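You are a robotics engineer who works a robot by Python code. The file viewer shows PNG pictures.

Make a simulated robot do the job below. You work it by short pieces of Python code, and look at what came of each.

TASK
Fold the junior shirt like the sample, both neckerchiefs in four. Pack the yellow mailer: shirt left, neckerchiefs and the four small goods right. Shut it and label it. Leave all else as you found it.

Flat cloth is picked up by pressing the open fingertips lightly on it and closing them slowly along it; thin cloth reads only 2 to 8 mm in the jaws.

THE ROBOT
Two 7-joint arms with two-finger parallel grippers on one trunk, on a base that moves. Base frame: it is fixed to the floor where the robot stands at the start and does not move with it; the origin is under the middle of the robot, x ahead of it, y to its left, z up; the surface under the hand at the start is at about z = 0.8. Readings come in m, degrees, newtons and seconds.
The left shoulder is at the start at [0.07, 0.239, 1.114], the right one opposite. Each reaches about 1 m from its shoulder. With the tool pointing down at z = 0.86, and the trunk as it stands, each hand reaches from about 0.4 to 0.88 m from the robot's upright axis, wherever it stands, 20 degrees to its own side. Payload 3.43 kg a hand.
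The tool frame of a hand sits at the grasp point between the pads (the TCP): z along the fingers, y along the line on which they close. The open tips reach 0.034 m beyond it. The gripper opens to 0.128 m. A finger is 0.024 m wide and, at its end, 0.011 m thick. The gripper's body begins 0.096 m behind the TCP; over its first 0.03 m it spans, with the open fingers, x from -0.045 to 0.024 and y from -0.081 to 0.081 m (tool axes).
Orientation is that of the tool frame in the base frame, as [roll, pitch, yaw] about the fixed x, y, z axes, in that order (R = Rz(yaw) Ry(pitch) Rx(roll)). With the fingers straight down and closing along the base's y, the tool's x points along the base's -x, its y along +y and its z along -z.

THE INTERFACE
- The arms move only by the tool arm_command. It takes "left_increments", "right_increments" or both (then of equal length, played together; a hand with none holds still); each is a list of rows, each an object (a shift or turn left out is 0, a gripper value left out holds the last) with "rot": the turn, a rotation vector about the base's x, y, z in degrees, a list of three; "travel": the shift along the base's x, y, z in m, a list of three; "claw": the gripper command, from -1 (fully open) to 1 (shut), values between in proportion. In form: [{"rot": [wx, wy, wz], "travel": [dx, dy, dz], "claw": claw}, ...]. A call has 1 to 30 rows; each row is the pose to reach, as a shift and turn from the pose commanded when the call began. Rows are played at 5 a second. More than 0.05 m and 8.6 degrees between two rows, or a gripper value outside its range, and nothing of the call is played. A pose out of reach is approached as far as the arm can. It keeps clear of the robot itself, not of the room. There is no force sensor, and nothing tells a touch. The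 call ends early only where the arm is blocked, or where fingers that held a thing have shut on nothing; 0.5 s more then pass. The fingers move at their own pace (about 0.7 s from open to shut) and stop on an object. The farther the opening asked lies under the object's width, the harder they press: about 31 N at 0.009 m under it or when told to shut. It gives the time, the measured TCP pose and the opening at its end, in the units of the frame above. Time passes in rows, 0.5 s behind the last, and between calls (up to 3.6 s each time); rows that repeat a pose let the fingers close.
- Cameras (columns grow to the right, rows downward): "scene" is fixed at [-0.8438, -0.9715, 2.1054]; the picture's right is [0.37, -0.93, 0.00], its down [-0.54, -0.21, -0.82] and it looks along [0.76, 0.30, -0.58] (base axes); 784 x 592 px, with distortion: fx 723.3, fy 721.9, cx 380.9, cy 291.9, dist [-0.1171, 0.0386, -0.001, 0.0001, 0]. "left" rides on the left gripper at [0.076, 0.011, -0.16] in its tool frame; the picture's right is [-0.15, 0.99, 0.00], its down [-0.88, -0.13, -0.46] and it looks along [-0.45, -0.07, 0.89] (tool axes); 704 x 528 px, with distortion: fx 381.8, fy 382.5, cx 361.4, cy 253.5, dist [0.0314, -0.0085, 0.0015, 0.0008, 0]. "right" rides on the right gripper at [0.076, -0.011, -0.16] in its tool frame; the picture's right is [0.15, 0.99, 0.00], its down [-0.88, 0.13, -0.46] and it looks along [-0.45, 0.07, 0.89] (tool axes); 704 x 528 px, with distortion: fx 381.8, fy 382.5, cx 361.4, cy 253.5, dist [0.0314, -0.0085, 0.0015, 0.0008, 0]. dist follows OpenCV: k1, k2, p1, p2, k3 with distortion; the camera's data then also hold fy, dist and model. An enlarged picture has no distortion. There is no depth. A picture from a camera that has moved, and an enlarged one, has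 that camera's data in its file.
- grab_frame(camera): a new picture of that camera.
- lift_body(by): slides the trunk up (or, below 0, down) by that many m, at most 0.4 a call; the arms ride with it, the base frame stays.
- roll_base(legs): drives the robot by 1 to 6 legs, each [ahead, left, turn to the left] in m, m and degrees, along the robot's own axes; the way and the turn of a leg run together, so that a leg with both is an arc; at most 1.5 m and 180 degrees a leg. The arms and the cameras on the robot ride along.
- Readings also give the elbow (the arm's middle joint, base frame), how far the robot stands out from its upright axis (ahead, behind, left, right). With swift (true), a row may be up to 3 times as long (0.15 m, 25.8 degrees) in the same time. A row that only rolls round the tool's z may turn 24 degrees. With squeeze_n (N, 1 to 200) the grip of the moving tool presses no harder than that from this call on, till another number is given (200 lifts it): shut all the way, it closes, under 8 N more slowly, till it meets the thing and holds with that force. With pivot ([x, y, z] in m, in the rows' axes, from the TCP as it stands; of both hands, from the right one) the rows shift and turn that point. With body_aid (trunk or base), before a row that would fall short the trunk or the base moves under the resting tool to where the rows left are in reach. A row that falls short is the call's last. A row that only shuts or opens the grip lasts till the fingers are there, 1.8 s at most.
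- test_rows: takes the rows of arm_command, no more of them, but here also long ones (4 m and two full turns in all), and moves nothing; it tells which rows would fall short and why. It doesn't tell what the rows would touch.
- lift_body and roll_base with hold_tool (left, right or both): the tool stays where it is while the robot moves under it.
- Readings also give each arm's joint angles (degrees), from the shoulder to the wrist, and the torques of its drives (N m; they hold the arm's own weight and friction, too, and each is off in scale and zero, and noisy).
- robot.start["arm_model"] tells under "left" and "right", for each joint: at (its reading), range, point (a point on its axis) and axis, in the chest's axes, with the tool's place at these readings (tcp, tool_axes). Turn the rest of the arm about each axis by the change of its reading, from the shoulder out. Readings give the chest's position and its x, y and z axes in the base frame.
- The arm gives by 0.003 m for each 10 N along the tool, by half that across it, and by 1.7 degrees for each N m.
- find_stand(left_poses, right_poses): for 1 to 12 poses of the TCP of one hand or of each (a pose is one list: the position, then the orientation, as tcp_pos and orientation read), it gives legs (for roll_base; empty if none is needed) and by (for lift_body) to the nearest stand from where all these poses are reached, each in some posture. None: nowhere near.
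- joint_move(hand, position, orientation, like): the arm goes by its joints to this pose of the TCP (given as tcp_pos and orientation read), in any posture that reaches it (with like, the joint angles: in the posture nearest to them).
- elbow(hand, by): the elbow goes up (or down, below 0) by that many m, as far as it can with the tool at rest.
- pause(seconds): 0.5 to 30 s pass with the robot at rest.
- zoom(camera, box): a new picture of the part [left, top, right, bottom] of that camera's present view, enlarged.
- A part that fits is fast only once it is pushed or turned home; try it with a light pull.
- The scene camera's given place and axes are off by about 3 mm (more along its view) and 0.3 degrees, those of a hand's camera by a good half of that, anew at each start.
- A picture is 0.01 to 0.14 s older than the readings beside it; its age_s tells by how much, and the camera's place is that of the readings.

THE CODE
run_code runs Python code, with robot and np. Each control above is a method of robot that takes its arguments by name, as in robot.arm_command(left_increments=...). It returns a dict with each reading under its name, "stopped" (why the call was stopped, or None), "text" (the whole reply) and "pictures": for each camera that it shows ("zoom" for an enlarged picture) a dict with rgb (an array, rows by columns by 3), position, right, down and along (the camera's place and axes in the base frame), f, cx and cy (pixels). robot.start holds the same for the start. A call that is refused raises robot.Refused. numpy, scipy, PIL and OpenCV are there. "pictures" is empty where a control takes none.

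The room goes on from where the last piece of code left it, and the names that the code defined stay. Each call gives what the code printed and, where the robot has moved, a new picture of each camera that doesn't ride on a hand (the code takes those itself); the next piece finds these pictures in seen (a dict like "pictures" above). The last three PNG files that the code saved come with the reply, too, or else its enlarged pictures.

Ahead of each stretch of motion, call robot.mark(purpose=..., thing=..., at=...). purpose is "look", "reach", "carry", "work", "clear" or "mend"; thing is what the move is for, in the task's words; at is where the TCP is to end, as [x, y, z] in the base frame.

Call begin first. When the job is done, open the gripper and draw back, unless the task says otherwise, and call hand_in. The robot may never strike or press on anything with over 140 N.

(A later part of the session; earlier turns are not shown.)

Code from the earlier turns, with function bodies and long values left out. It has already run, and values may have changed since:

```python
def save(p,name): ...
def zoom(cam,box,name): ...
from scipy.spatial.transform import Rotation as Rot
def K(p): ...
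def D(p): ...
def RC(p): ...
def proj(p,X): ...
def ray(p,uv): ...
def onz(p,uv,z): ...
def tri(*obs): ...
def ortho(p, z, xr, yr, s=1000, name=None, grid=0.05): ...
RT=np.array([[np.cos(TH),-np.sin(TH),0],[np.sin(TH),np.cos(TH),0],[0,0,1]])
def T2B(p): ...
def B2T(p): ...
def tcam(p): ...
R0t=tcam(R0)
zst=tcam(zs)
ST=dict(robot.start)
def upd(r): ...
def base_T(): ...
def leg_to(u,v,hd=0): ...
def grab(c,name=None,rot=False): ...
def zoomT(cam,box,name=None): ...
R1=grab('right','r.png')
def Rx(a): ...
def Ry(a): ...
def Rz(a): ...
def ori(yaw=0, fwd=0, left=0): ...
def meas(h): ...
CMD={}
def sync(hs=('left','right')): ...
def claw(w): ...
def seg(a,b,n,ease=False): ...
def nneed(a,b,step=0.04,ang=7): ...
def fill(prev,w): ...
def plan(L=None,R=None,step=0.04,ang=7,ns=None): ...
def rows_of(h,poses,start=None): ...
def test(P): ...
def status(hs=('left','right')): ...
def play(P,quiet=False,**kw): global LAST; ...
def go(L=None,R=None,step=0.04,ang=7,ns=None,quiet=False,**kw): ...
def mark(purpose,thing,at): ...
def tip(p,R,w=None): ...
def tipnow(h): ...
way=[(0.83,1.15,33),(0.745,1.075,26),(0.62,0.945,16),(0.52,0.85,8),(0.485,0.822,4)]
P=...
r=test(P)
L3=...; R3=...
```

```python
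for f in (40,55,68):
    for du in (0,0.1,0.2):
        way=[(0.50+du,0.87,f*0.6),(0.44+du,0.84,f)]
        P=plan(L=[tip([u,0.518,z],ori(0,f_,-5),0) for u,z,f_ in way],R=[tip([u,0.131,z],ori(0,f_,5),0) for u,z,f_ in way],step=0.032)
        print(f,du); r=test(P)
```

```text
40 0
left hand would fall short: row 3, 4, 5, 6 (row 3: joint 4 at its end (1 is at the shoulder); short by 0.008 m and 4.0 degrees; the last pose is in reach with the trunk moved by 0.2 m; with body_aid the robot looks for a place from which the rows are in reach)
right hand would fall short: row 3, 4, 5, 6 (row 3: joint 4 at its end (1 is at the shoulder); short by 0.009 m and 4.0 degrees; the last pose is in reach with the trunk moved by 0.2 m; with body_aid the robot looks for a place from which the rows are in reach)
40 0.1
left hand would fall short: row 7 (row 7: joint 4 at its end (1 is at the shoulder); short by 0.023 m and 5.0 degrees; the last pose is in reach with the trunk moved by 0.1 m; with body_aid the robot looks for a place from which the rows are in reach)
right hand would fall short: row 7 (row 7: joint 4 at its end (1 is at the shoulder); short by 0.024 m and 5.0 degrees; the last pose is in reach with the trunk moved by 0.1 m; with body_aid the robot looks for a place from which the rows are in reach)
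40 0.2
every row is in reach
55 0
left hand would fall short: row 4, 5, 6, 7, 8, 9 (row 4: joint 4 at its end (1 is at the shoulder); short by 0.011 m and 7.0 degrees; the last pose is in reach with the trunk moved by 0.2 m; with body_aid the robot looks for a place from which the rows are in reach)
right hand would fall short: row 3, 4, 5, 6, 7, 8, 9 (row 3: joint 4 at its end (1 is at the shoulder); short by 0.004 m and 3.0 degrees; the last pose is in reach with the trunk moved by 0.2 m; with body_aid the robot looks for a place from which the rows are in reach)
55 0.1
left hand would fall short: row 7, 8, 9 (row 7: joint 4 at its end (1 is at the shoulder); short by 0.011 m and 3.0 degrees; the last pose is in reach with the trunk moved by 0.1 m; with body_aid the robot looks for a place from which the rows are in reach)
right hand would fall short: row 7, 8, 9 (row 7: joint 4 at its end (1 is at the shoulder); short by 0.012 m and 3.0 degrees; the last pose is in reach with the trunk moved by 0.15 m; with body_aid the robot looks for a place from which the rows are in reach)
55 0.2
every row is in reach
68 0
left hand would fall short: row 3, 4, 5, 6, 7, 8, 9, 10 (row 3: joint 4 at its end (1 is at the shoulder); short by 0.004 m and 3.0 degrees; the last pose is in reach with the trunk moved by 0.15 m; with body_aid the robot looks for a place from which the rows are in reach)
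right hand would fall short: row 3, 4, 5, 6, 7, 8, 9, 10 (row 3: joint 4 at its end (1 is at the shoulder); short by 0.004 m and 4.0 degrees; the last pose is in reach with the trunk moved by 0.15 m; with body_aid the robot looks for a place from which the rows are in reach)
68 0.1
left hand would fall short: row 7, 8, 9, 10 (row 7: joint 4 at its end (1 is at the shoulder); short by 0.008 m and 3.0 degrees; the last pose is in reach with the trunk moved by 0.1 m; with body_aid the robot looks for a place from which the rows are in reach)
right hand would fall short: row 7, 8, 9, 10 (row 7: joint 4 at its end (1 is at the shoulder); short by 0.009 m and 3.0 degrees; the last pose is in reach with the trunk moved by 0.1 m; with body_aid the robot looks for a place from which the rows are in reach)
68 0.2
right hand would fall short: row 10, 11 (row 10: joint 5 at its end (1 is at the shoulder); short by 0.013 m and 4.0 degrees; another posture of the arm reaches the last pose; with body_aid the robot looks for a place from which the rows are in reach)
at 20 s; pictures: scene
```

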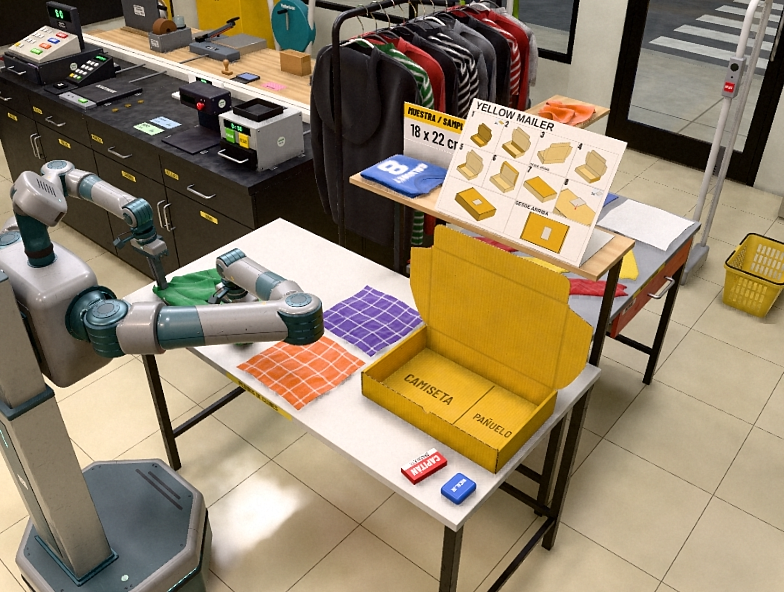

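```python
mark('work','junior shirt',CMD['left'][0])
r=upd(robot.lift_body(by=0.2,hold_tool='both')); print(r['text']); status(); sync()
way=[(0.475,0.842,30),(0.45,0.842,62)]
P=plan(L=[tip([u,0.5205,z],ori(0,f_,-3),0) for u,z,f_ in way],R=[tip([u,0.1335,z],ori(0,f_,3),0) for u,z,f_ in way],step=0.032)
r=test(P)
```

```text
time_s: 23.9
left_tcp_pos: [0.6282, 0.3343, 0.8574]
left_orientation: [-174.8, 4.2, 161.3]
left_width: 0.0033
left_joint angles: [74.1, 45.3, -108.3, 123.2, 59.1, -66.8, 85.5]
left_joint torques: [13.77, 1.99, 7.58, 3.07, -0.58, -0.18, 0.0]
left_elbow: [0.658, 0.677, 1.209]
right_tcp_pos: [0.499, -0.0357, 0.8574]
right_orientation: [174.9, 4.1, 160.4]
right_width: 0.003
right_joint angles: [73.9, 47.3, -108.2, 123.6, -120.9, 66.6, -95.7]
right_joint torques: [19.72, 3.21, 6.74, 2.64, -0.18, 0.46, 0.02]
right_elbow: [0.305, -0.318, 1.211]
trunk travel left (down, up): [-0.789, 0.151]
robot x, y, heading: [0.1325, 0.3064, -19.1]
stands out: [0.5, 0.3, 0.6, 0.61]
chest position: [0.135, 0.3044, 1.3075]
chest axes: [[0.9455, -0.3255, -0.0036], [0.3255, 0.9456, 0.0001], [0.0034, -0.0013, 1.0]]
left tcp [0.4824 0.5231 0.8574] err mm [-0.2  2.2  1.6] rot err [-0.2 -0.2  0.2] w 0.0033 q [74.1, 45.3, -108.3, 123.2, 59.1, -66.8, 85.5] tq [13.77, 1.99, 7.58, 3.07, -0.58, -0.18, 0.0]
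right tcp [0.4828 0.1312 0.8574] err mm [0.1 3.2 1.6] rot err [ 0.1 -0.1  0.1] w 0.003 q [73.9, 47.3, -108.2, 123.6, -120.9, 66.6, -95.7] tq [19.72, 3.21, 6.74, 2.64, -0.18, 0.46, 0.02]
t 23.9 chest z 1.3075
right hand would fall short: row 5, 6, 7, 8, 9 (row 5: joint 5 at its end (1 is at the shoulder); short by 0.008 m and 6.0 degrees; another posture of the arm reaches the last pose; with body_aid the robot looks for a place from which the rows are in reach)
at 24 s; pictures: scene
```

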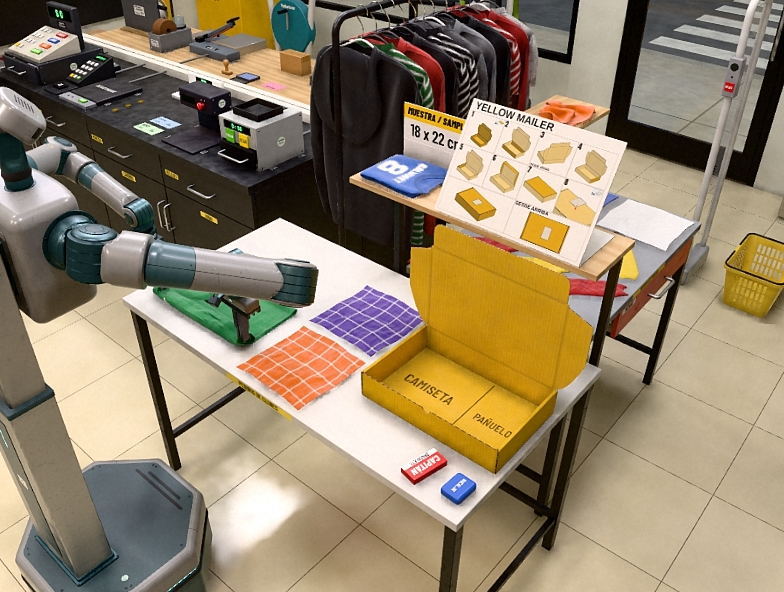

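```python
AM=robot.start['arm_model']
from scipy.optimize import least_squares
def fk_chest(h,q):
    m=AM[h]; R=np.eye(3); t=np.zeros(3); pts=[]
    for i in range(7):
        a=np.array(m['axis'][i]); a=a/np.linalg.norm(a); p=np.array(m['point'][i])
        pts.append(R@p+t)
        Ri=Rot.from_rotvec(a*np.radians(q[i]-m['at'][i])).as_matrix()
        t=t+R@(p-Ri@p); R=R@Ri
    return R@np.array(m['tcp'])+t, R@np.array(m['tool_axes']).T, np.array(pts)
def chestT():
    return B2T(ST['chest position']), RT.T@np.array(ST['chest axes']).T
def chest_at(u,v,hd,z): return (np.array([u+0.004,v,z]),Rz(hd))
def fk(h,q,ch=None):
    c,Rc=ch or chestT(); p,R,pts=fk_chest(h,q); return c+Rc@p,Rc@R,c+pts@Rc.T
for h in ('left','right'):
    p,R,pts=fk(h,ST[h+'_joint angles']); print(p,meas(h)[0],Rot.from_matrix(R@meas(h)[1].T).magnitude(),pts[3],B2T(ST[h+'_elbow']))
def ik(h,p,R,q0,ch=None,ez=None,lim=True):
    rg=np.array(AM[h]['range']); q0=np.array(q0,float)
    def f(q):
        pp,RR,pts=fk(h,q,ch)
        e=[(pp-p)*100,Rot.from_matrix(RR@R.T).as_rotvec()*30,(q-q0)*0.001]
        if ez is not None: e.append([(pts[3][2]-ez)*5])
        return np.concatenate(e)
    if lim: s=least_squares(f,np.clip(q0,rg[:,0]+.1,rg[:,1]-.1),bounds=(rg[:,0],rg[:,1]),max_nfev=60)
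    else: s=least_squares(f,q0,max_nfev=60)
    pp,RR,pts=fk(h,s.x,ch)
    return s.x,np.linalg.norm(pp-p),np.degrees(Rot.from_matrix(RR@R.T).magnitude()),pts
for f in (45,62):
  for ez in (1.3,1.2,1.1,1.0,0.95):
    p,R,_=tip([0.45,0.1335,0.842],ori(0,f,3))
    q,e,ea,pts=ik('right',p,R,ST['right_joint angles'],ez=ez,lim=False); print(f,ez,np.round(q),round(e,3),pts[3])
```

```text
[0.4804 0.5238 0.8597] [0.4824 0.5231 0.8574] 0.005400617919511718 [0.3976 0.8568 1.2094] [0.3973 0.8564 1.209 ]
[0.4804 0.1315 0.8598] [0.4828 0.1312 0.8574] 0.005799909921806916 [ 0.3931 -0.1986  1.2118] [ 0.393  -0.1993  1.211 ]
45 1.3 [  87.   -8. -179.  142. -175.  100.    7.] 0.0 [0.5151 0.1533 1.2521]
45 1.2 [  78.   27. -152.  142. -186.  100.  -37.] 0.0 [ 0.4688 -0.0839  1.1982]
45 1.1 [  50.   48. -114.  142. -193.   93.  -73.] 0.0 [ 0.3266 -0.201   1.1   ]
45 1.0 [  10.   47.  -64.  142. -194.   86. -105.] 0.0 [ 0.1634 -0.1994  1.0019]
45 0.95 [  -8.   37.  -41.  142. -193.   81. -124.] 0.0 [ 0.0722 -0.1468  0.9527]
62 1.3 [  74.  -14. -183.  135. -166.  122.   16.] 0.0 [0.4834 0.1945 1.1591]
62 1.2 [  74.  -11. -181.  135. -169.  123.   13.] 0.0 [0.4874 0.1761 1.1583]
62 1.1 [  60.   33. -143.  135. -211.  112.  -51.] 0.0 [ 0.4007 -0.1215  1.0988]
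62 1.0 [   8.   48.  -77.  135. -223.   80.  -91.] 0.0 [ 0.1474 -0.2034  1.0026]
62 0.95 [ -21.   33.  -38.  135. -219.   59. -117.] 0.0 [-0.0122 -0.1262  0.9545]
at 24 s; pictures: none, as the robot has not moved
```

```python
P=plan(L=[tip([0.474,0.5205,0.835],ori(0,30,-3),0),tip([0.456,0.5205,0.834],ori(0,55,-3),0)],R=[tip([0.474,0.1335,0.832],ori(0,18,3),0),tip([0.456,0.1335,0.828],ori(0,30,3),0)],step=0.032)
r=test(P)
if 'every row' in r['text']:
    mark('work','junior shirt',P['left'][-1][0]); play(P)
    L4=grab('left','l.png'); R4=grab('right','r.png')
    z=zoomT('scene',[120,230,320,370],'z3.png')
```

```text
right hand would fall short: row 8 (row 8: joint 5 at its end (1 is at the shoulder); short by 0.004 m and 2.0 degrees; another posture of the arm reaches the last pose; with body_aid the robot looks for a place from which the rows are in reach)
at 24 s; pictures: scene
```

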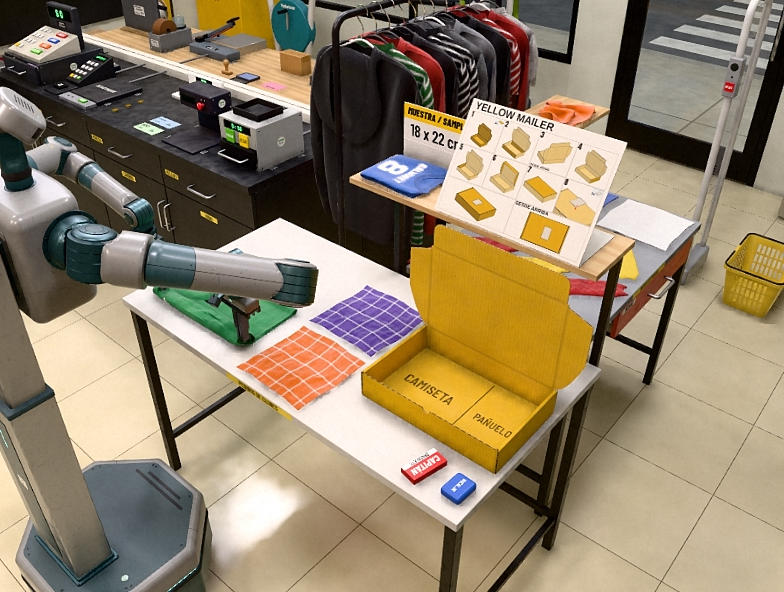

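```python
for bu in (0.024,-0.1,-0.18,-0.25):
  for cz in (1.31,1.2,1.11):
    out=[]
    for dz in (0.05,-0.08,-0.2):
        p,R,_=tip([0.445,0.1335,0.835],ori(0,65,3))
        q,e,ea,pts=ik('right',p,R,[60,45,-100,110,-150,66,-95],ch=chest_at(bu,0.332,0,cz),ez=cz+dz,lim=False)
        out.append((int(q[3]),int(q[4]),int(q[5]),round(float(pts[3][2]),2)))
    print(bu,cz,out)
z0=zoomT('scene',[120,230,320,370],'z3.png')
```

```text
0.024 1.31 [(132, -163, 124, 1.14), (132, -164, 125, 1.14), (132, -204, 121, 1.11)]
0.024 1.2 [(150, -161, 132, 1.1), (149, -166, 134, 1.1), (149, -216, 118, 1.0)]
0.024 1.11 [(163, -159, 136, 1.07), (163, -189, 140, 1.03), (163, -212, 125, 0.91)]
-0.1 1.31 [(122, -174, 104, 1.23), (122, -182, 104, 1.22), (122, -208, 89, 1.11)]
-0.1 1.2 [(138, -174, 105, 1.22), (138, -195, 100, 1.12), (138, -201, 90, 1.0)]
-0.1 1.11 [(148, -182, 103, 1.16), (148, -187, 100, 1.03), (148, -190, 96, 0.91)]
-0.18 1.31 [(113, -176, 90, 1.27), (113, -190, 88, 1.23), (113, -203, 76, 1.11)]
-0.18 1.2 [(128, -181, 90, 1.25), (128, -190, 85, 1.12), (128, -194, 79, 1.0)]
-0.18 1.11 [(136, -179, 87, 1.16), (136, -181, 87, 1.03), (136, -183, 86, 0.91)]
-0.25 1.31 [(104, -177, 78, 1.28), (104, -190, 75, 1.23), (104, -199, 67, 1.11)]
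-0.25 1.2 [(117, -181, 77, 1.25), (117, -186, 74, 1.12), (117, -189, 71, 1.0)]
-0.25 1.11 [(125, -176, 75, 1.16), (125, -177, 77, 1.03), (125, -178, 78, 0.91)]
at 24 s; pictures: z3.png
```

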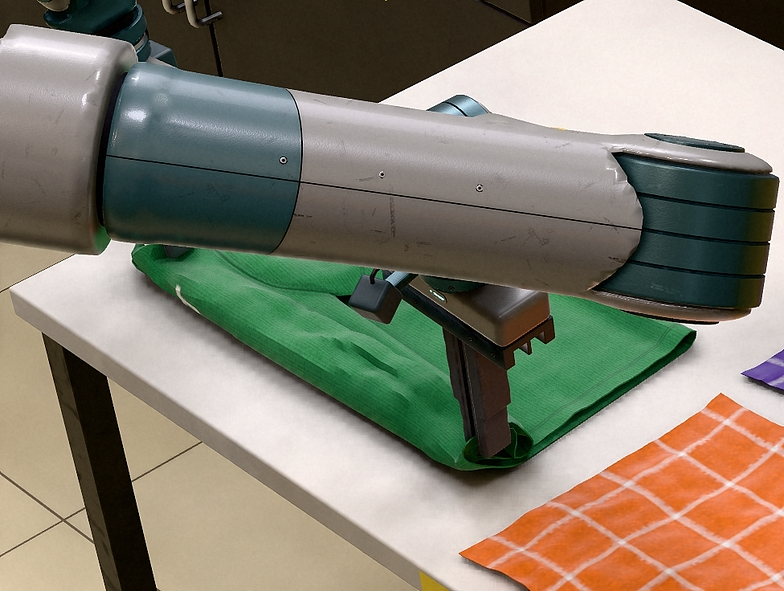

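```python
z=zoomT('scene',[215,305,285,355],'z1.png')
z=zoomT('scene',[145,275,265,355],'z2.png')
print(onz(z0,(697,335),0.805),onz(z0,(520,462),0.803))
```

```text
[0.682 0.135 0.805] [0.4891 0.1223 0.803 ]
at 24 s; pictures: z1.png, z2.png
```

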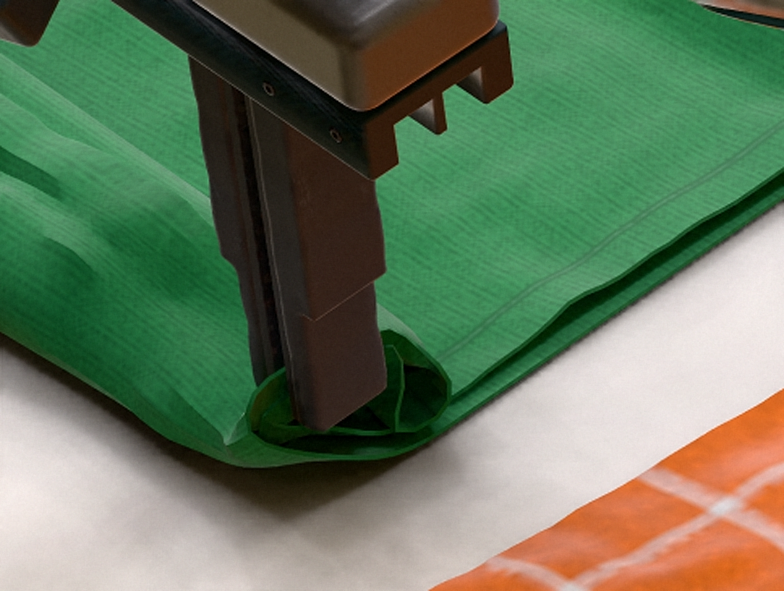

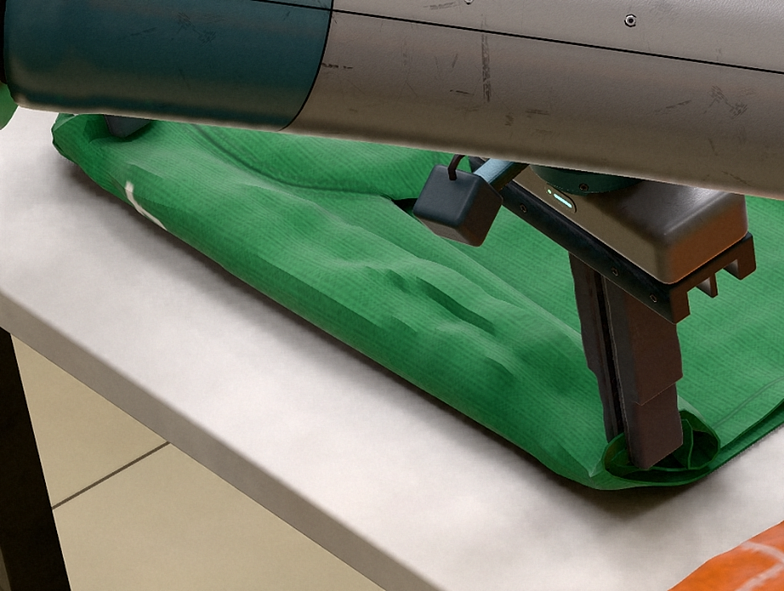

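```python
P=plan(L=[tip([0.476,0.5205,0.836],ori(0,28,-3),0),tip([0.456,0.5205,0.836],ori(0,50,-3),0)],R=[tip([0.476,0.1335,0.834],ori(0,16,3),0),tip([0.456,0.1335,0.832],ori(0,25,3),0)],step=0.032)
r=test(P)
if 'every row' in r['text']:
    mark('work','junior shirt',P['left'][-1][0]); play(P)
    L4=grab('left','l.png'); R4=grab('right','r.png')
    z=zoomT('scene',[120,230,320,370],'z3.png')
```

```text
every row is in reach
left tcp [0.4288 0.5217 0.8581] err mm [-1.2  0.1  0.3] rot err [ 0.2  0.1 -0.4] w 0.0033 q [51.7, 43.2, -119.8, 139.4, -19.4, -97.0, 111.0] tq [9.21, 4.18, 4.59, 6.15, -1.17, -0.63, -0.06]
right tcp [0.4406 0.1315 0.8627] err mm [-1.  -0.4 -0.1] rot err [ 0.1 -0.1  0. ] w 0.003 q [64.0, 48.5, -111.3, 139.6, -158.8, 81.2, -75.7] tq [16.05, 6.71, 4.93, 4.76, -0.3, 0.82, 0.09]
t 26.0 chest z 1.3076
at 26 s; pictures: scene, l.png, r.png, z3.png
```

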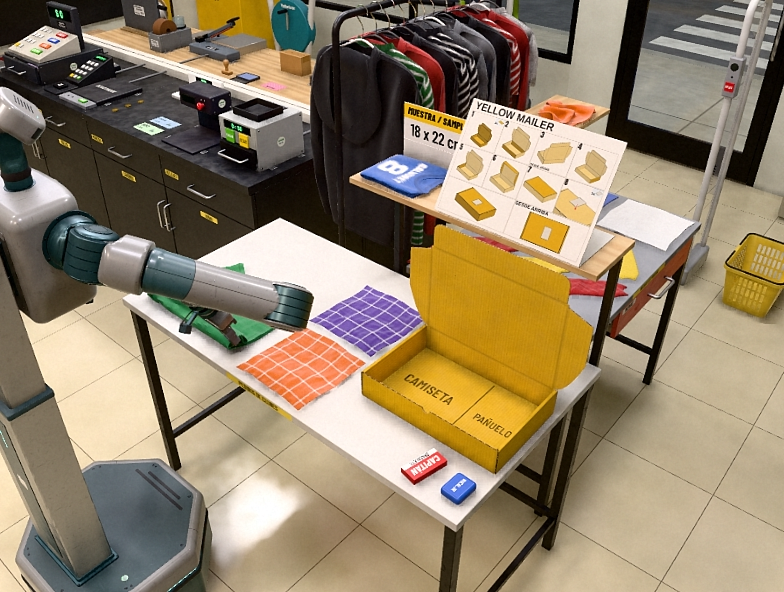

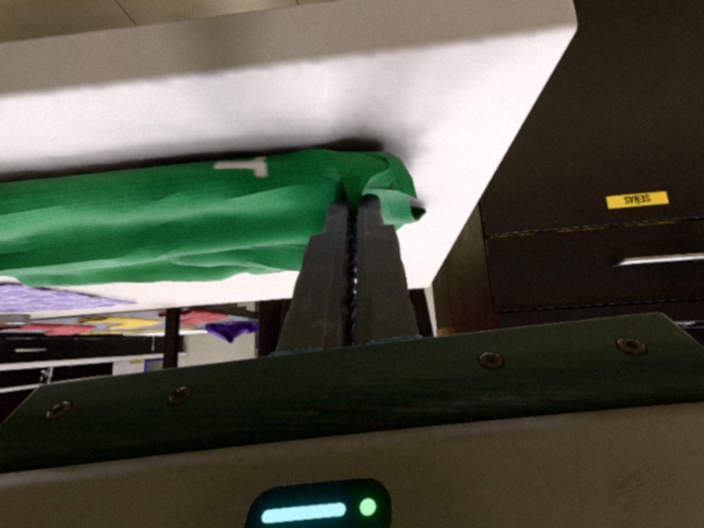

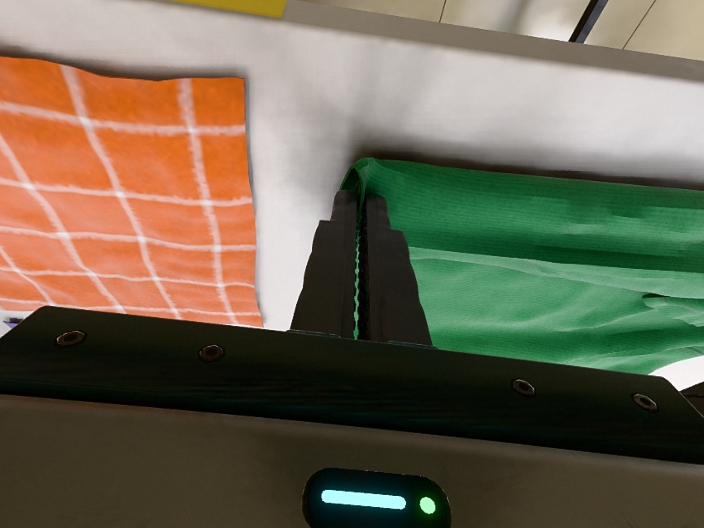

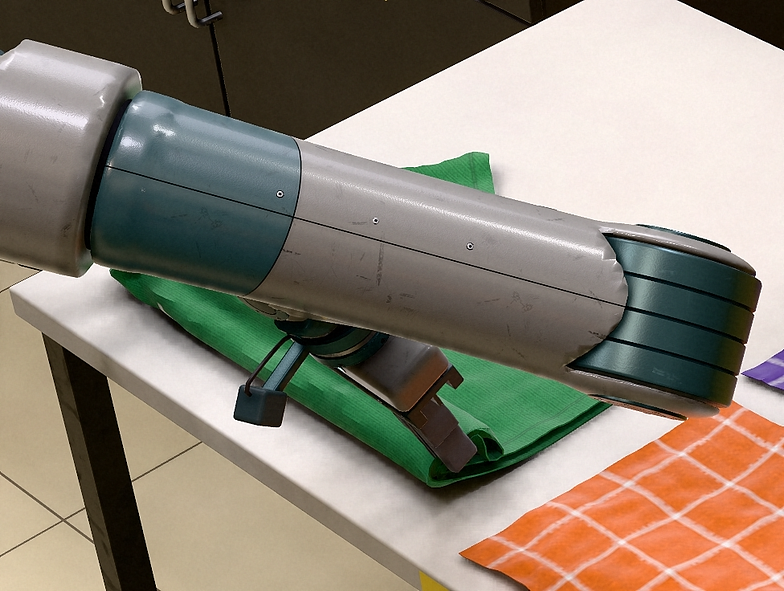

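```python
print('sleeve tip',onz(z,(489,153),0.805))
print('collar tip?',onz(L4,(425,212),0.805),tri((L4,(425,212)),(L3,(447,303))),tri((L4,(425,212)),(L3,(422,194))))
print('fold',onz(z,(432,485),0.806),onz(z,(112,275),0.81),onz(L4,(200,160),0.806),onz(R4,(500,172),0.806))
z1=zoomT('scene',[205,305,275,355],'z1.png')
z2=zoomT('left',[200,110,460,305],'z2.png')
```

```text
sleeve tip [0.7474 0.4608 0.805 ]
collar tip? [0.5522 0.5632 0.805 ] (array([0.5685, 0.5651, 0.7996]), [0.3933949867351714, 0.518984227339865]) (array([0.4708, 0.5541, 0.832 ]), [2.69846130084155, 3.119868681494145])
fold [0.4275 0.1476 0.806 ] [0.4262 0.5449 0.81  ] [0.4311 0.4402 0.806 ] [0.4365 0.2081 0.806 ]
at 26 s; pictures: z1.png, z2.png
```

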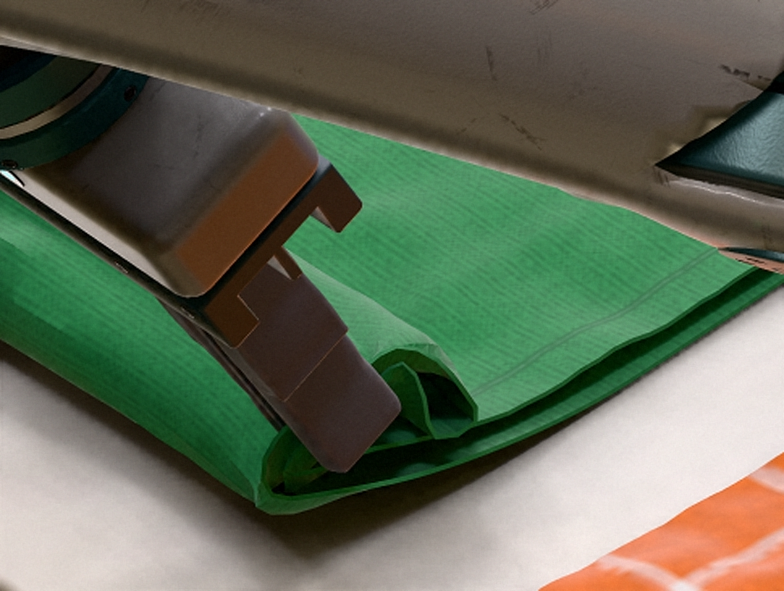

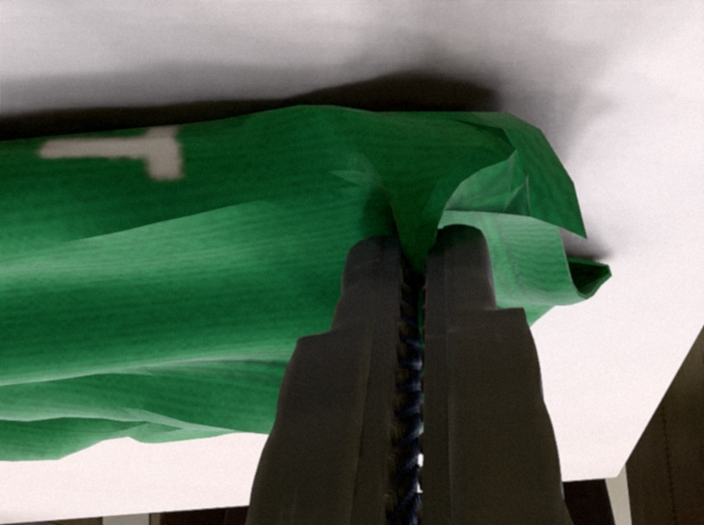

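```python
P=plan(L=[tip([0.448,0.5205,0.832],ori(0,50,-3),0),tip([0.448,0.533,0.832],ori(0,50,-3),0.04),tip([0.452,0.545,0.875],ori(0,42,-3),0.045),tip([0.62,0.50,0.98],ori(0,5,0),0.05)],
       R=[tip([0.452,0.1335,0.828],ori(0,23,3),0),tip([0.452,0.121,0.828],ori(0,23,3),0.04),tip([0.458,0.11,0.875],ori(0,20,3),0.045),tip([0.60,0.14,0.98],ori(0,5,0),0.05)],step=0.04,ns=[1,3,2,0])
r=test(P)
if 'every row' in r['text']:
    mark('clear','junior shirt',P['left'][-1][0]); play(P)
    L5=grab('left','l.png'); R5=grab('right','r.png')
    z=zoomT('scene',[120,230,320,370],'z3.png')
```

```text
left hand would fall short: row 6, 7, 8 (row 6: joint 4 at its end (1 is at the shoulder); short by 0.022 m and 4.0 degrees; another posture of the arm reaches the last pose; with body_aid the robot looks for a place from which the rows are in reach)
at 26 s; pictures: scene
```

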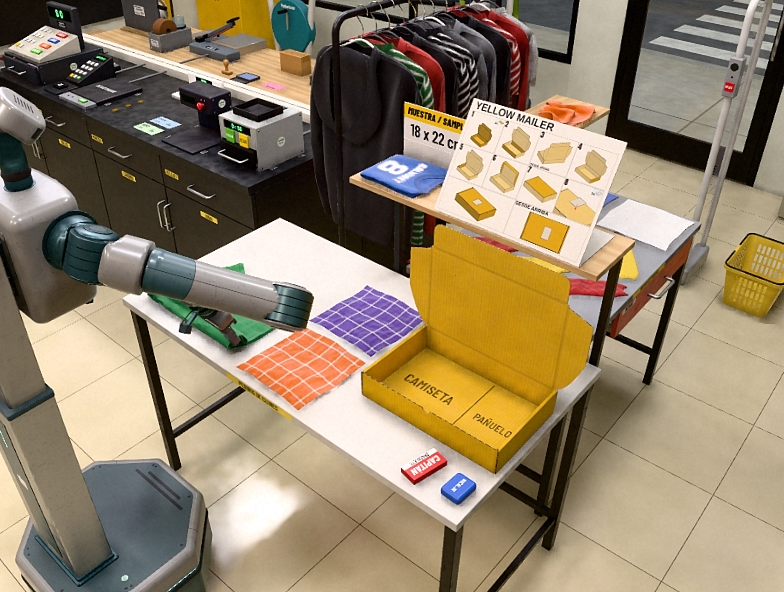

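```python
P=plan(L=[tip([0.451,0.5205,0.832],ori(0,49,-3),0),tip([0.451,0.533,0.832],ori(0,49,-3),0.04),tip([0.46,0.555,0.858],ori(0,35,-3),0.045),tip([0.51,0.54,0.90],ori(0,20,0),0.05),tip([0.63,0.50,0.97],ori(0,5,0),0.05)],
       R=[tip([0.452,0.1335,0.828],ori(0,23,3),0),tip([0.452,0.121,0.828],ori(0,23,3),0.04),tip([0.458,0.105,0.862],ori(0,16,3),0.045),tip([0.50,0.11,0.90],ori(0,10,0),0.05),tip([0.60,0.14,0.97],ori(0,5,0),0.05)],step=0.04,ns=[1,3,2,0,0])
r=test(P)
if 'every row' in r['text']:
    mark('clear','junior shirt',P['left'][-1][0]); play(P)
    L5=grab('left','l.png'); R5=grab('right','r.png')
    z=zoomT('scene',[120,230,320,370],'z3.png')
```

```text
every row is in reach
left tcp [0.6272 0.4999 1.0013] err mm [ 0.2 -0.1 -2.6] rot err [ 0.   0.1 -0.3] w 0.0511 q [90.1, 35.9, -101.0, 105.5, 82.2, -77.6, 70.3] tq [18.23, -0.7, 10.1, 0.96, -0.44, 0.17, 0.02]
right tcp [0.5966 0.139  1.0024] err mm [-0.4 -1.  -1.5] rot err [ 0.   0.2 -0.3] w 0.0485 q [89.7, 41.5, -100.6, 112.6, -99.3, 78.6, -107.1] tq [24.42, -0.34, 9.12, 0.22, -0.11, -0.01, -0.02]
t 30.1 chest z 1.3079
at 30 s; pictures: scene, l.png, r.png, z3.png
```

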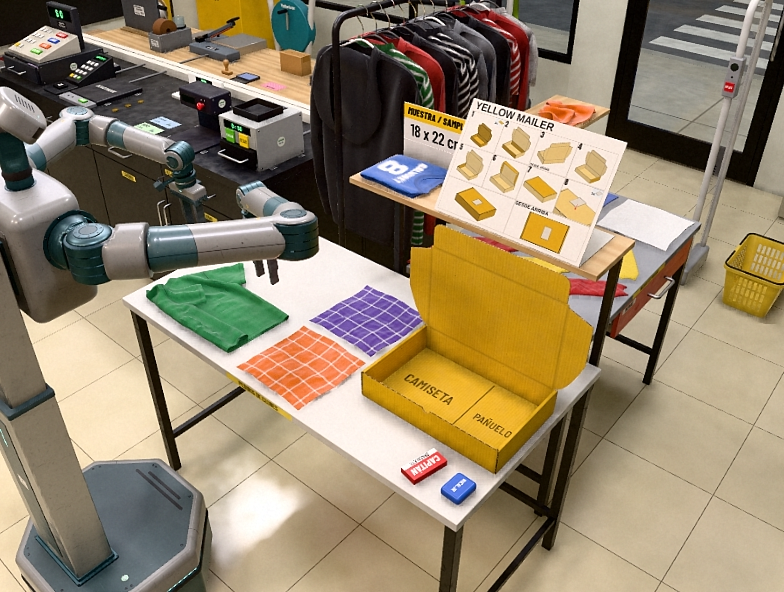

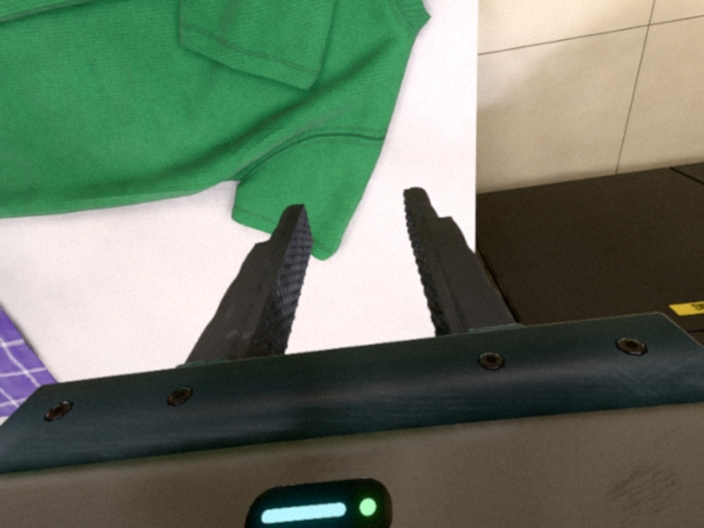

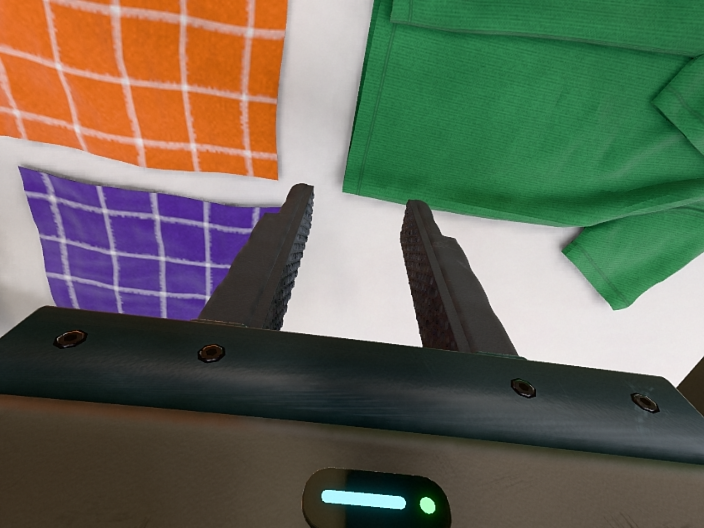

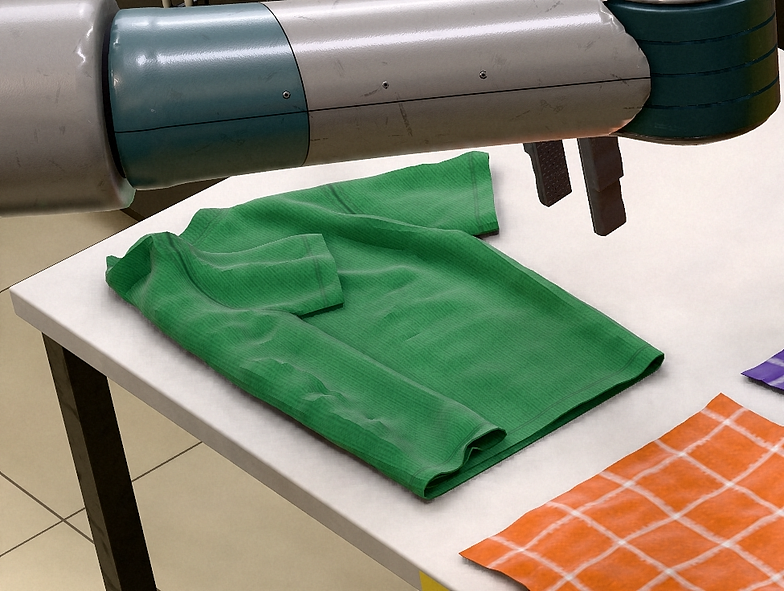

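```python
pts=[(z,(663,356),tri((R5,(343,191)),(R5,(343,191)))[0] if False else onz(R5,(343,191),0.806)),
     (z,(489,153),tri((R5,(618,309)),(L5,(323,260)))[0]),
     (z,(498,232),tri((R5,(562,250)),(L5,(232,217)))[0]),
     (z,(342,305),tri((R5,(653,101)),(L5,(179,45)))[0]),
     (z,(459,553),onz(R1,(390,75),0.804)),
     (z,(722,394),onz(R5,(277,179),0.805)),
     (zst,(614,418),onz(R0t,(243,233),0.805)),
     (zst,(430,546),onz(R1,(93,16),0.804))]
for p,uv,X in pts: print(X,(onz(p,uv,X[2])-X)*1000)
def corr(p,w):
    q=dict(p); Rm=Rot.from_rotvec(w).as_matrix()
    for k in ('right','down','along'): q[k]=Rm@p[k]
    return q
s=least_squares(lambda w:np.concatenate([(onz(corr(p,w),uv,X[2])-X)[:2]*1000 for p,uv,X in pts]+[w*300]),np.zeros(3)); WS=s.x; print(np.degrees(WS),s.fun)
def scene(box,name=None): return corr(zoomT('scene',box,name),WS)
ortho(corr(z,WS),0.81,(0.36,0.82),(0.05,0.65),1500,'o1.png',0.05);
ortho(L5,0.808,(0.45,0.82),(0.05,0.65),1500,'o2.png',0.05);
ortho(R5,0.808,(0.45,0.82),(0.05,0.65),1500,'o3.png',0.05);
```

```text
[0.6554 0.1253 0.806 ] [-10.4311   8.8556   0.    ]
[0.7445 0.443  0.8211] [-12.2366  -2.7444   0.    ]
[0.688  0.3609 0.8079] [-16.9156  -1.7878  -0.    ]
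[0.5374 0.3712 0.8116] [-17.2325  -1.3852  -0.    ]
[0.4014 0.0701 0.804 ] [-8.3976  6.3169  0.    ]
[0.6529 0.0607 0.805 ] [-10.7528   5.347    0.    ]
[ 0.6484 -0.1861  0.805 ] [-13.2042   4.534    0.    ]
[ 0.396  -0.1791  0.804 ] [-8.4711  7.1997  0.    ]
[ 0.0422 -0.0892 -0.352 ] [ 2.1185  5.6837  2.7307 -5.3246 -2.7408 -4.3996 -3.5073 -3.3108  2.9772
  4.1481  1.3237  1.9959 -2.8341  0.5692  1.2375  4.4799  0.2208 -0.4669
 -1.8428]
at 30 s; pictures: o1.png, o2.png, o3.png
```

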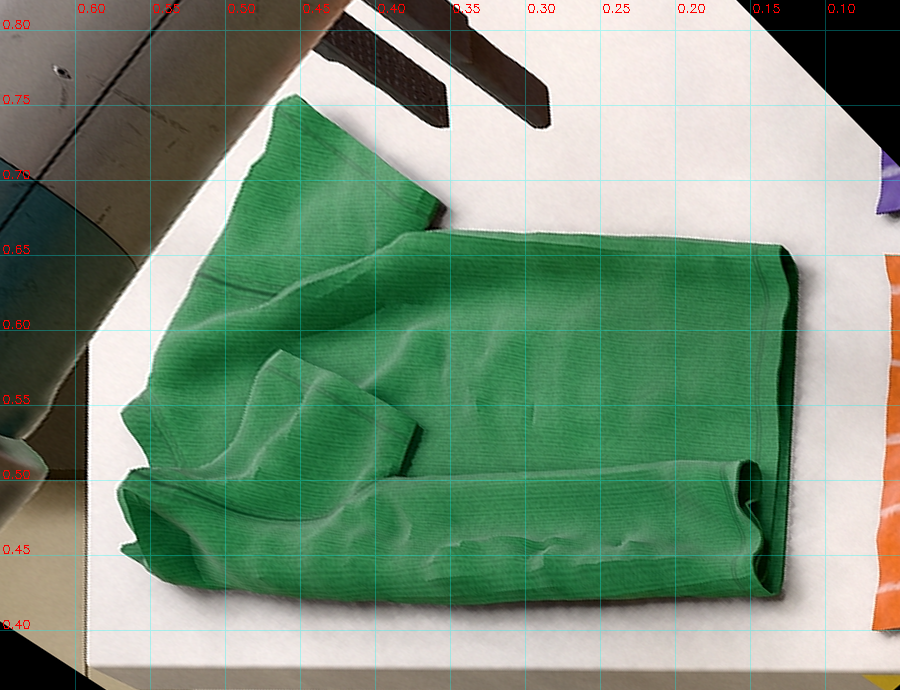

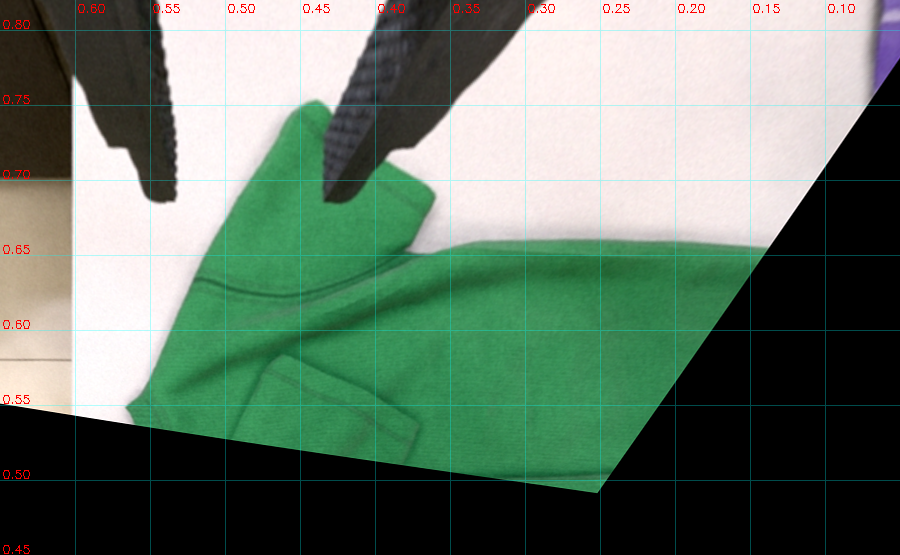

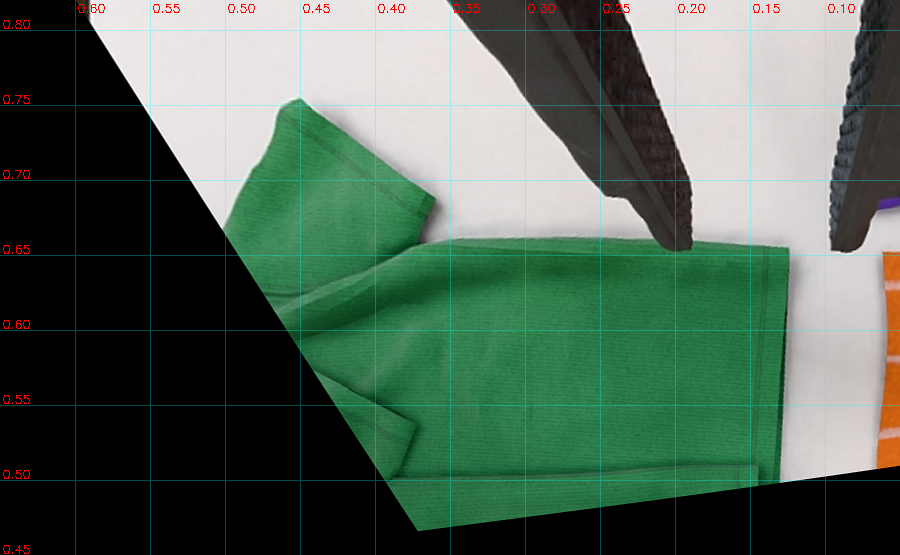

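```python
P=plan(L=[tip([0.735,0.437,0.86],ori(-90,-3,0),0.055),tip([0.735,0.437,0.825],ori(-90,-3,0),0.055)],
       R=[tip([0.65,0.152,0.86],ori(-90,-3,0),0.046),tip([0.65,0.152,0.825],ori(-90,-3,0),0.046)],ang=8,ns=[0,2])
r=test(P)
if 'every row' in r['text']:
    mark('reach','junior shirt',P['left'][-1][0]); play(P)
    L6=grab('left','l.png'); R6=grab('right','r.png')
    print(onz(L6,(352,215),0.806))
```

```text
every row is in reach
left tcp [0.7369 0.4372 0.8573] err mm [ 0.1  0.2 -1.7] rot err [ 0.3 -0.1 -0. ] w 0.054 q [77.4, 13.7, -102.4, 58.9, 88.9, -72.7, -43.9] tq [21.99, -1.0, 8.5, 1.04, -0.33, 0.11, 0.04]
right tcp [0.6516 0.1508 0.8583] err mm [-0.2 -1.2 -0.7] rot err [0.1 0.2 0.1] w 0.0451 q [74.8, 31.6, -98.9, 86.0, -99.7, 74.1, -33.1] tq [28.37, 0.71, 8.87, 1.39, 0.15, 0.07, -0.1]
t 34.2 chest z 1.3092
[0.7273 0.4315 0.806 ]
at 34 s; pictures: scene, l.png, r.png
```

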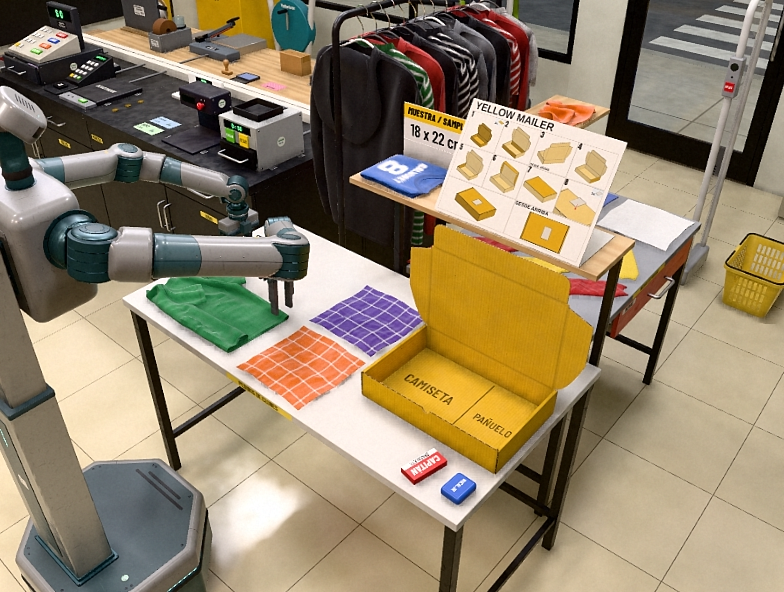

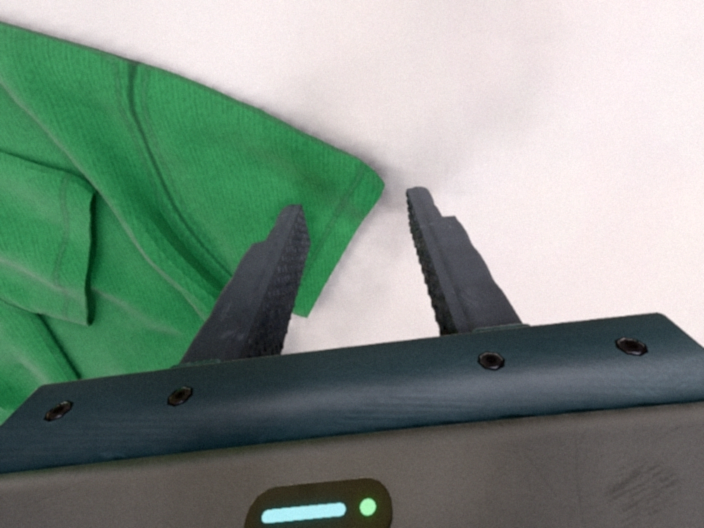

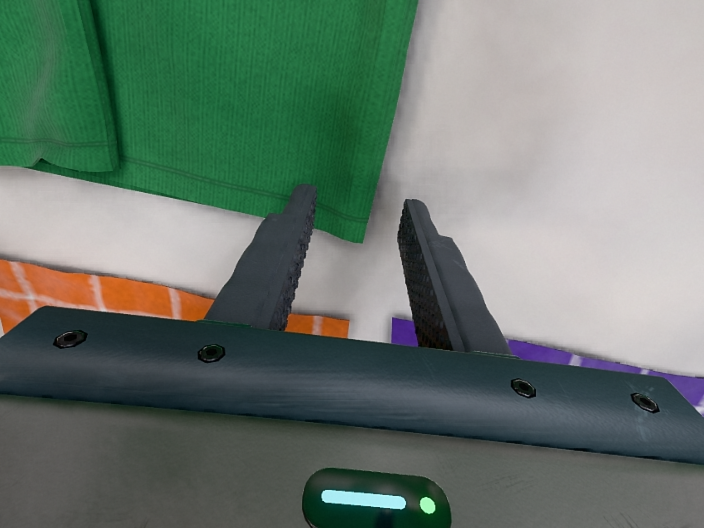

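```python
def pinch_way(c,R,w,din,z=0.7995,wend=0.016,k=1.0):
    c=np.array([c[0],c[1],z]); d=np.array([din[0],din[1],0.])*k
    return [tip(c+[0,0,0.008],R,w),tip(c,R,w),tip(c+d*(w-wend)/2-[0,0,0.0005],R,wend),tip(c+d*(w-0.006)/2-[0,0,0.0005],R,0.0),(None,None,0.0)]
PN=[1,2,5,1,1]
Rg=ori(-90,-3,0)
mark('work','junior shirt',[0.71,0.435,0.834])
go(L=pinch_way([0.735,0.435],Rg,0.055,[-1,0]),R=pinch_way([0.649,0.154],Rg,0.046,[-1,0]),ns=PN)
zl=zoomT('left',[230,100,490,320],'z1.png'); zr=zoomT('right',[230,100,490,320],'z2.png')
```

```text
left tcp [0.7134 0.4343 0.8361] err mm [ 1.1 -0.7  3.1] rot err [ 0.2 -0.2 -0.3] w 0.003 q [76.4, 15.1, -104.3, 63.6, 87.6, -70.1, -40.2] tq [16.99, -0.33, 6.03, 1.72, -0.01, 0.03, 0.05]
right tcp [0.6312 0.1536 0.8358] err mm [ 0.4 -0.4  2.8] rot err [-0.1  0.1  0.1] w 0.0063 q [72.8, 32.0, -99.7, 88.3, -102.2, 72.7, -30.6] tq [22.07, 1.8, 6.47, 1.36, 0.31, 0.13, -0.06]
t 36.5 chest z 1.3083
at 37 s; pictures: scene, z1.png, z2.png
```

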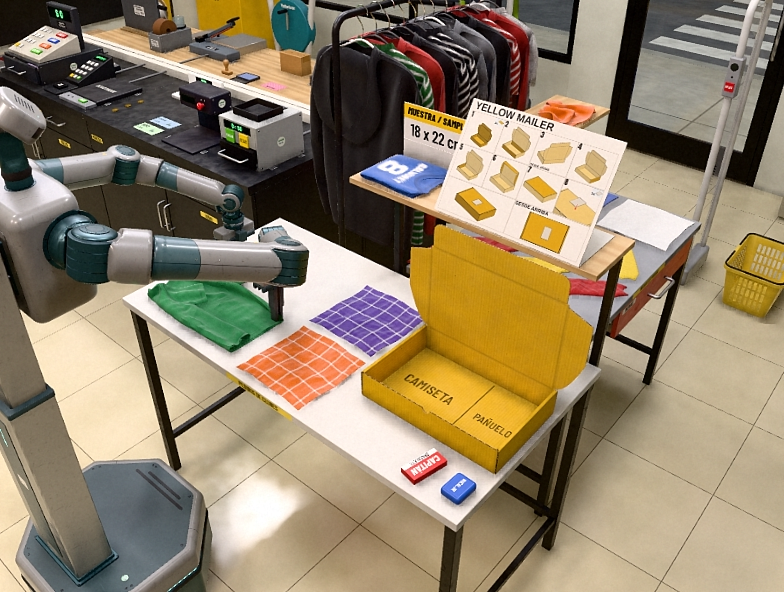

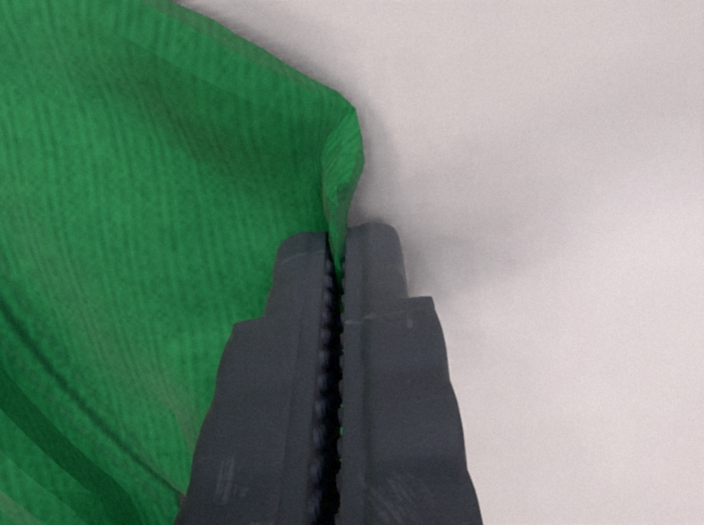

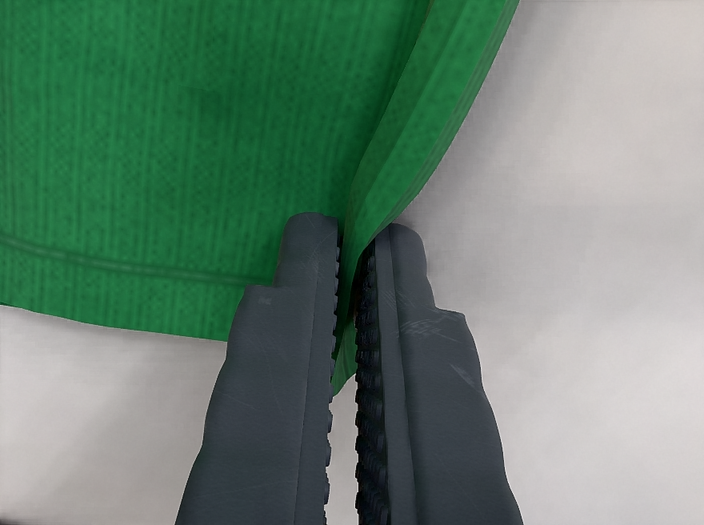

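```python
wl=[(0.695,0.862,3),(0.625,0.908,14),(0.545,0.888,25),(0.488,0.845,33)]
wr=[(0.624,0.828,3),(0.602,0.85,14),(0.575,0.848,27),(0.556,0.834,38)]
P=plan(L=[tip([u,0.437,z],ori(-90,f,0),0) for u,z,f in wl],R=[tip([u,0.152,z],ori(-90,f,0),0) for u,z,f in wr],step=0.03)
r=test(P)
if 'every row' in r['text']:
    mark('work','junior shirt',P['left'][-1][0]); play(P)
    L6=grab('left','l.png'); R6=grab('right','r.png')
    z=scene([120,230,320,370],'z3.png')
```

```text
right hand would fall short: row 12 (row 12: joint 5 at its end (1 is at the shoulder); short by 0.004 m and 1.0 degrees; another posture of the arm reaches the last pose; with body_aid the robot looks for a place from which the rows are in reach)
at 37 s; pictures: scene
```

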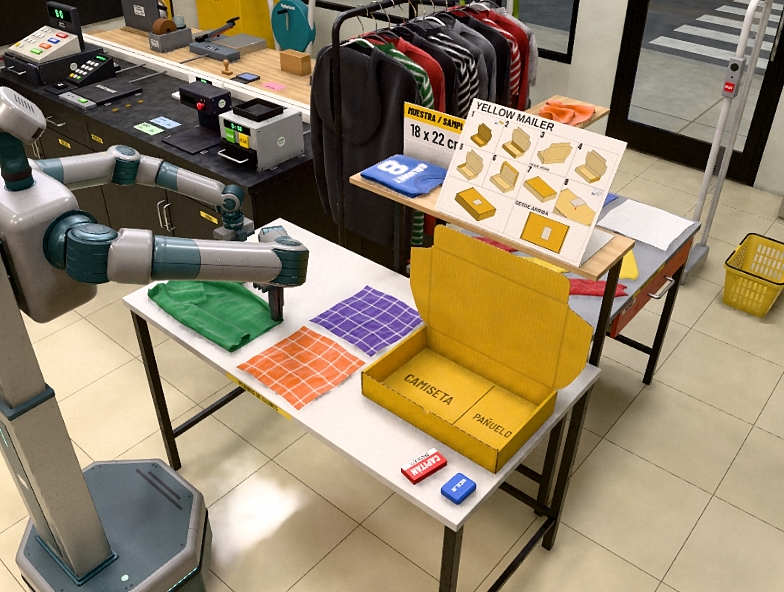

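```python
wr=[(0.624,0.828,3),(0.602,0.85,14),(0.575,0.848,25),(0.556,0.834,34)]
P=plan(L=[tip([u,0.437,z],ori(-90,f,0),0) for u,z,f in wl],R=[tip([u,0.152,z],ori(-90,f,0),0) for u,z,f in wr],step=0.03)
r=test(P)
if 'every row' in r['text']:
    mark('work','junior shirt',P['left'][-1][0]); play(P)
    L6=grab('left','l.png'); R6=grab('right','r.png')
    z=scene([120,230,320,370],'z3.png')
```

```text
every row is in reach
left tcp [0.4685 0.437  0.8726] err mm [-1.   0.  -0.9] rot err [ 0.3  0.2 -0.1] w 0.0026 q [71.9, 25.9, -119.8, 134.5, 22.0, -93.3, 29.7] tq [14.34, 0.17, 7.43, 4.89, -0.98, 0.03, -0.15]
right tcp [0.5367 0.1513 0.8619] err mm [-0.3 -0.7 -0.3] rot err [ 0.1  0.4 -0.1] w 0.0026 q [65.5, 42.5, -107.9, 128.5, -160.8, 80.8, 10.9] tq [20.45, 3.79, 6.61, 3.68, -0.74, 0.1, 0.05]
t 39.6 chest z 1.3073
at 40 s; pictures: scene, l.png, r.png, z3.png
```

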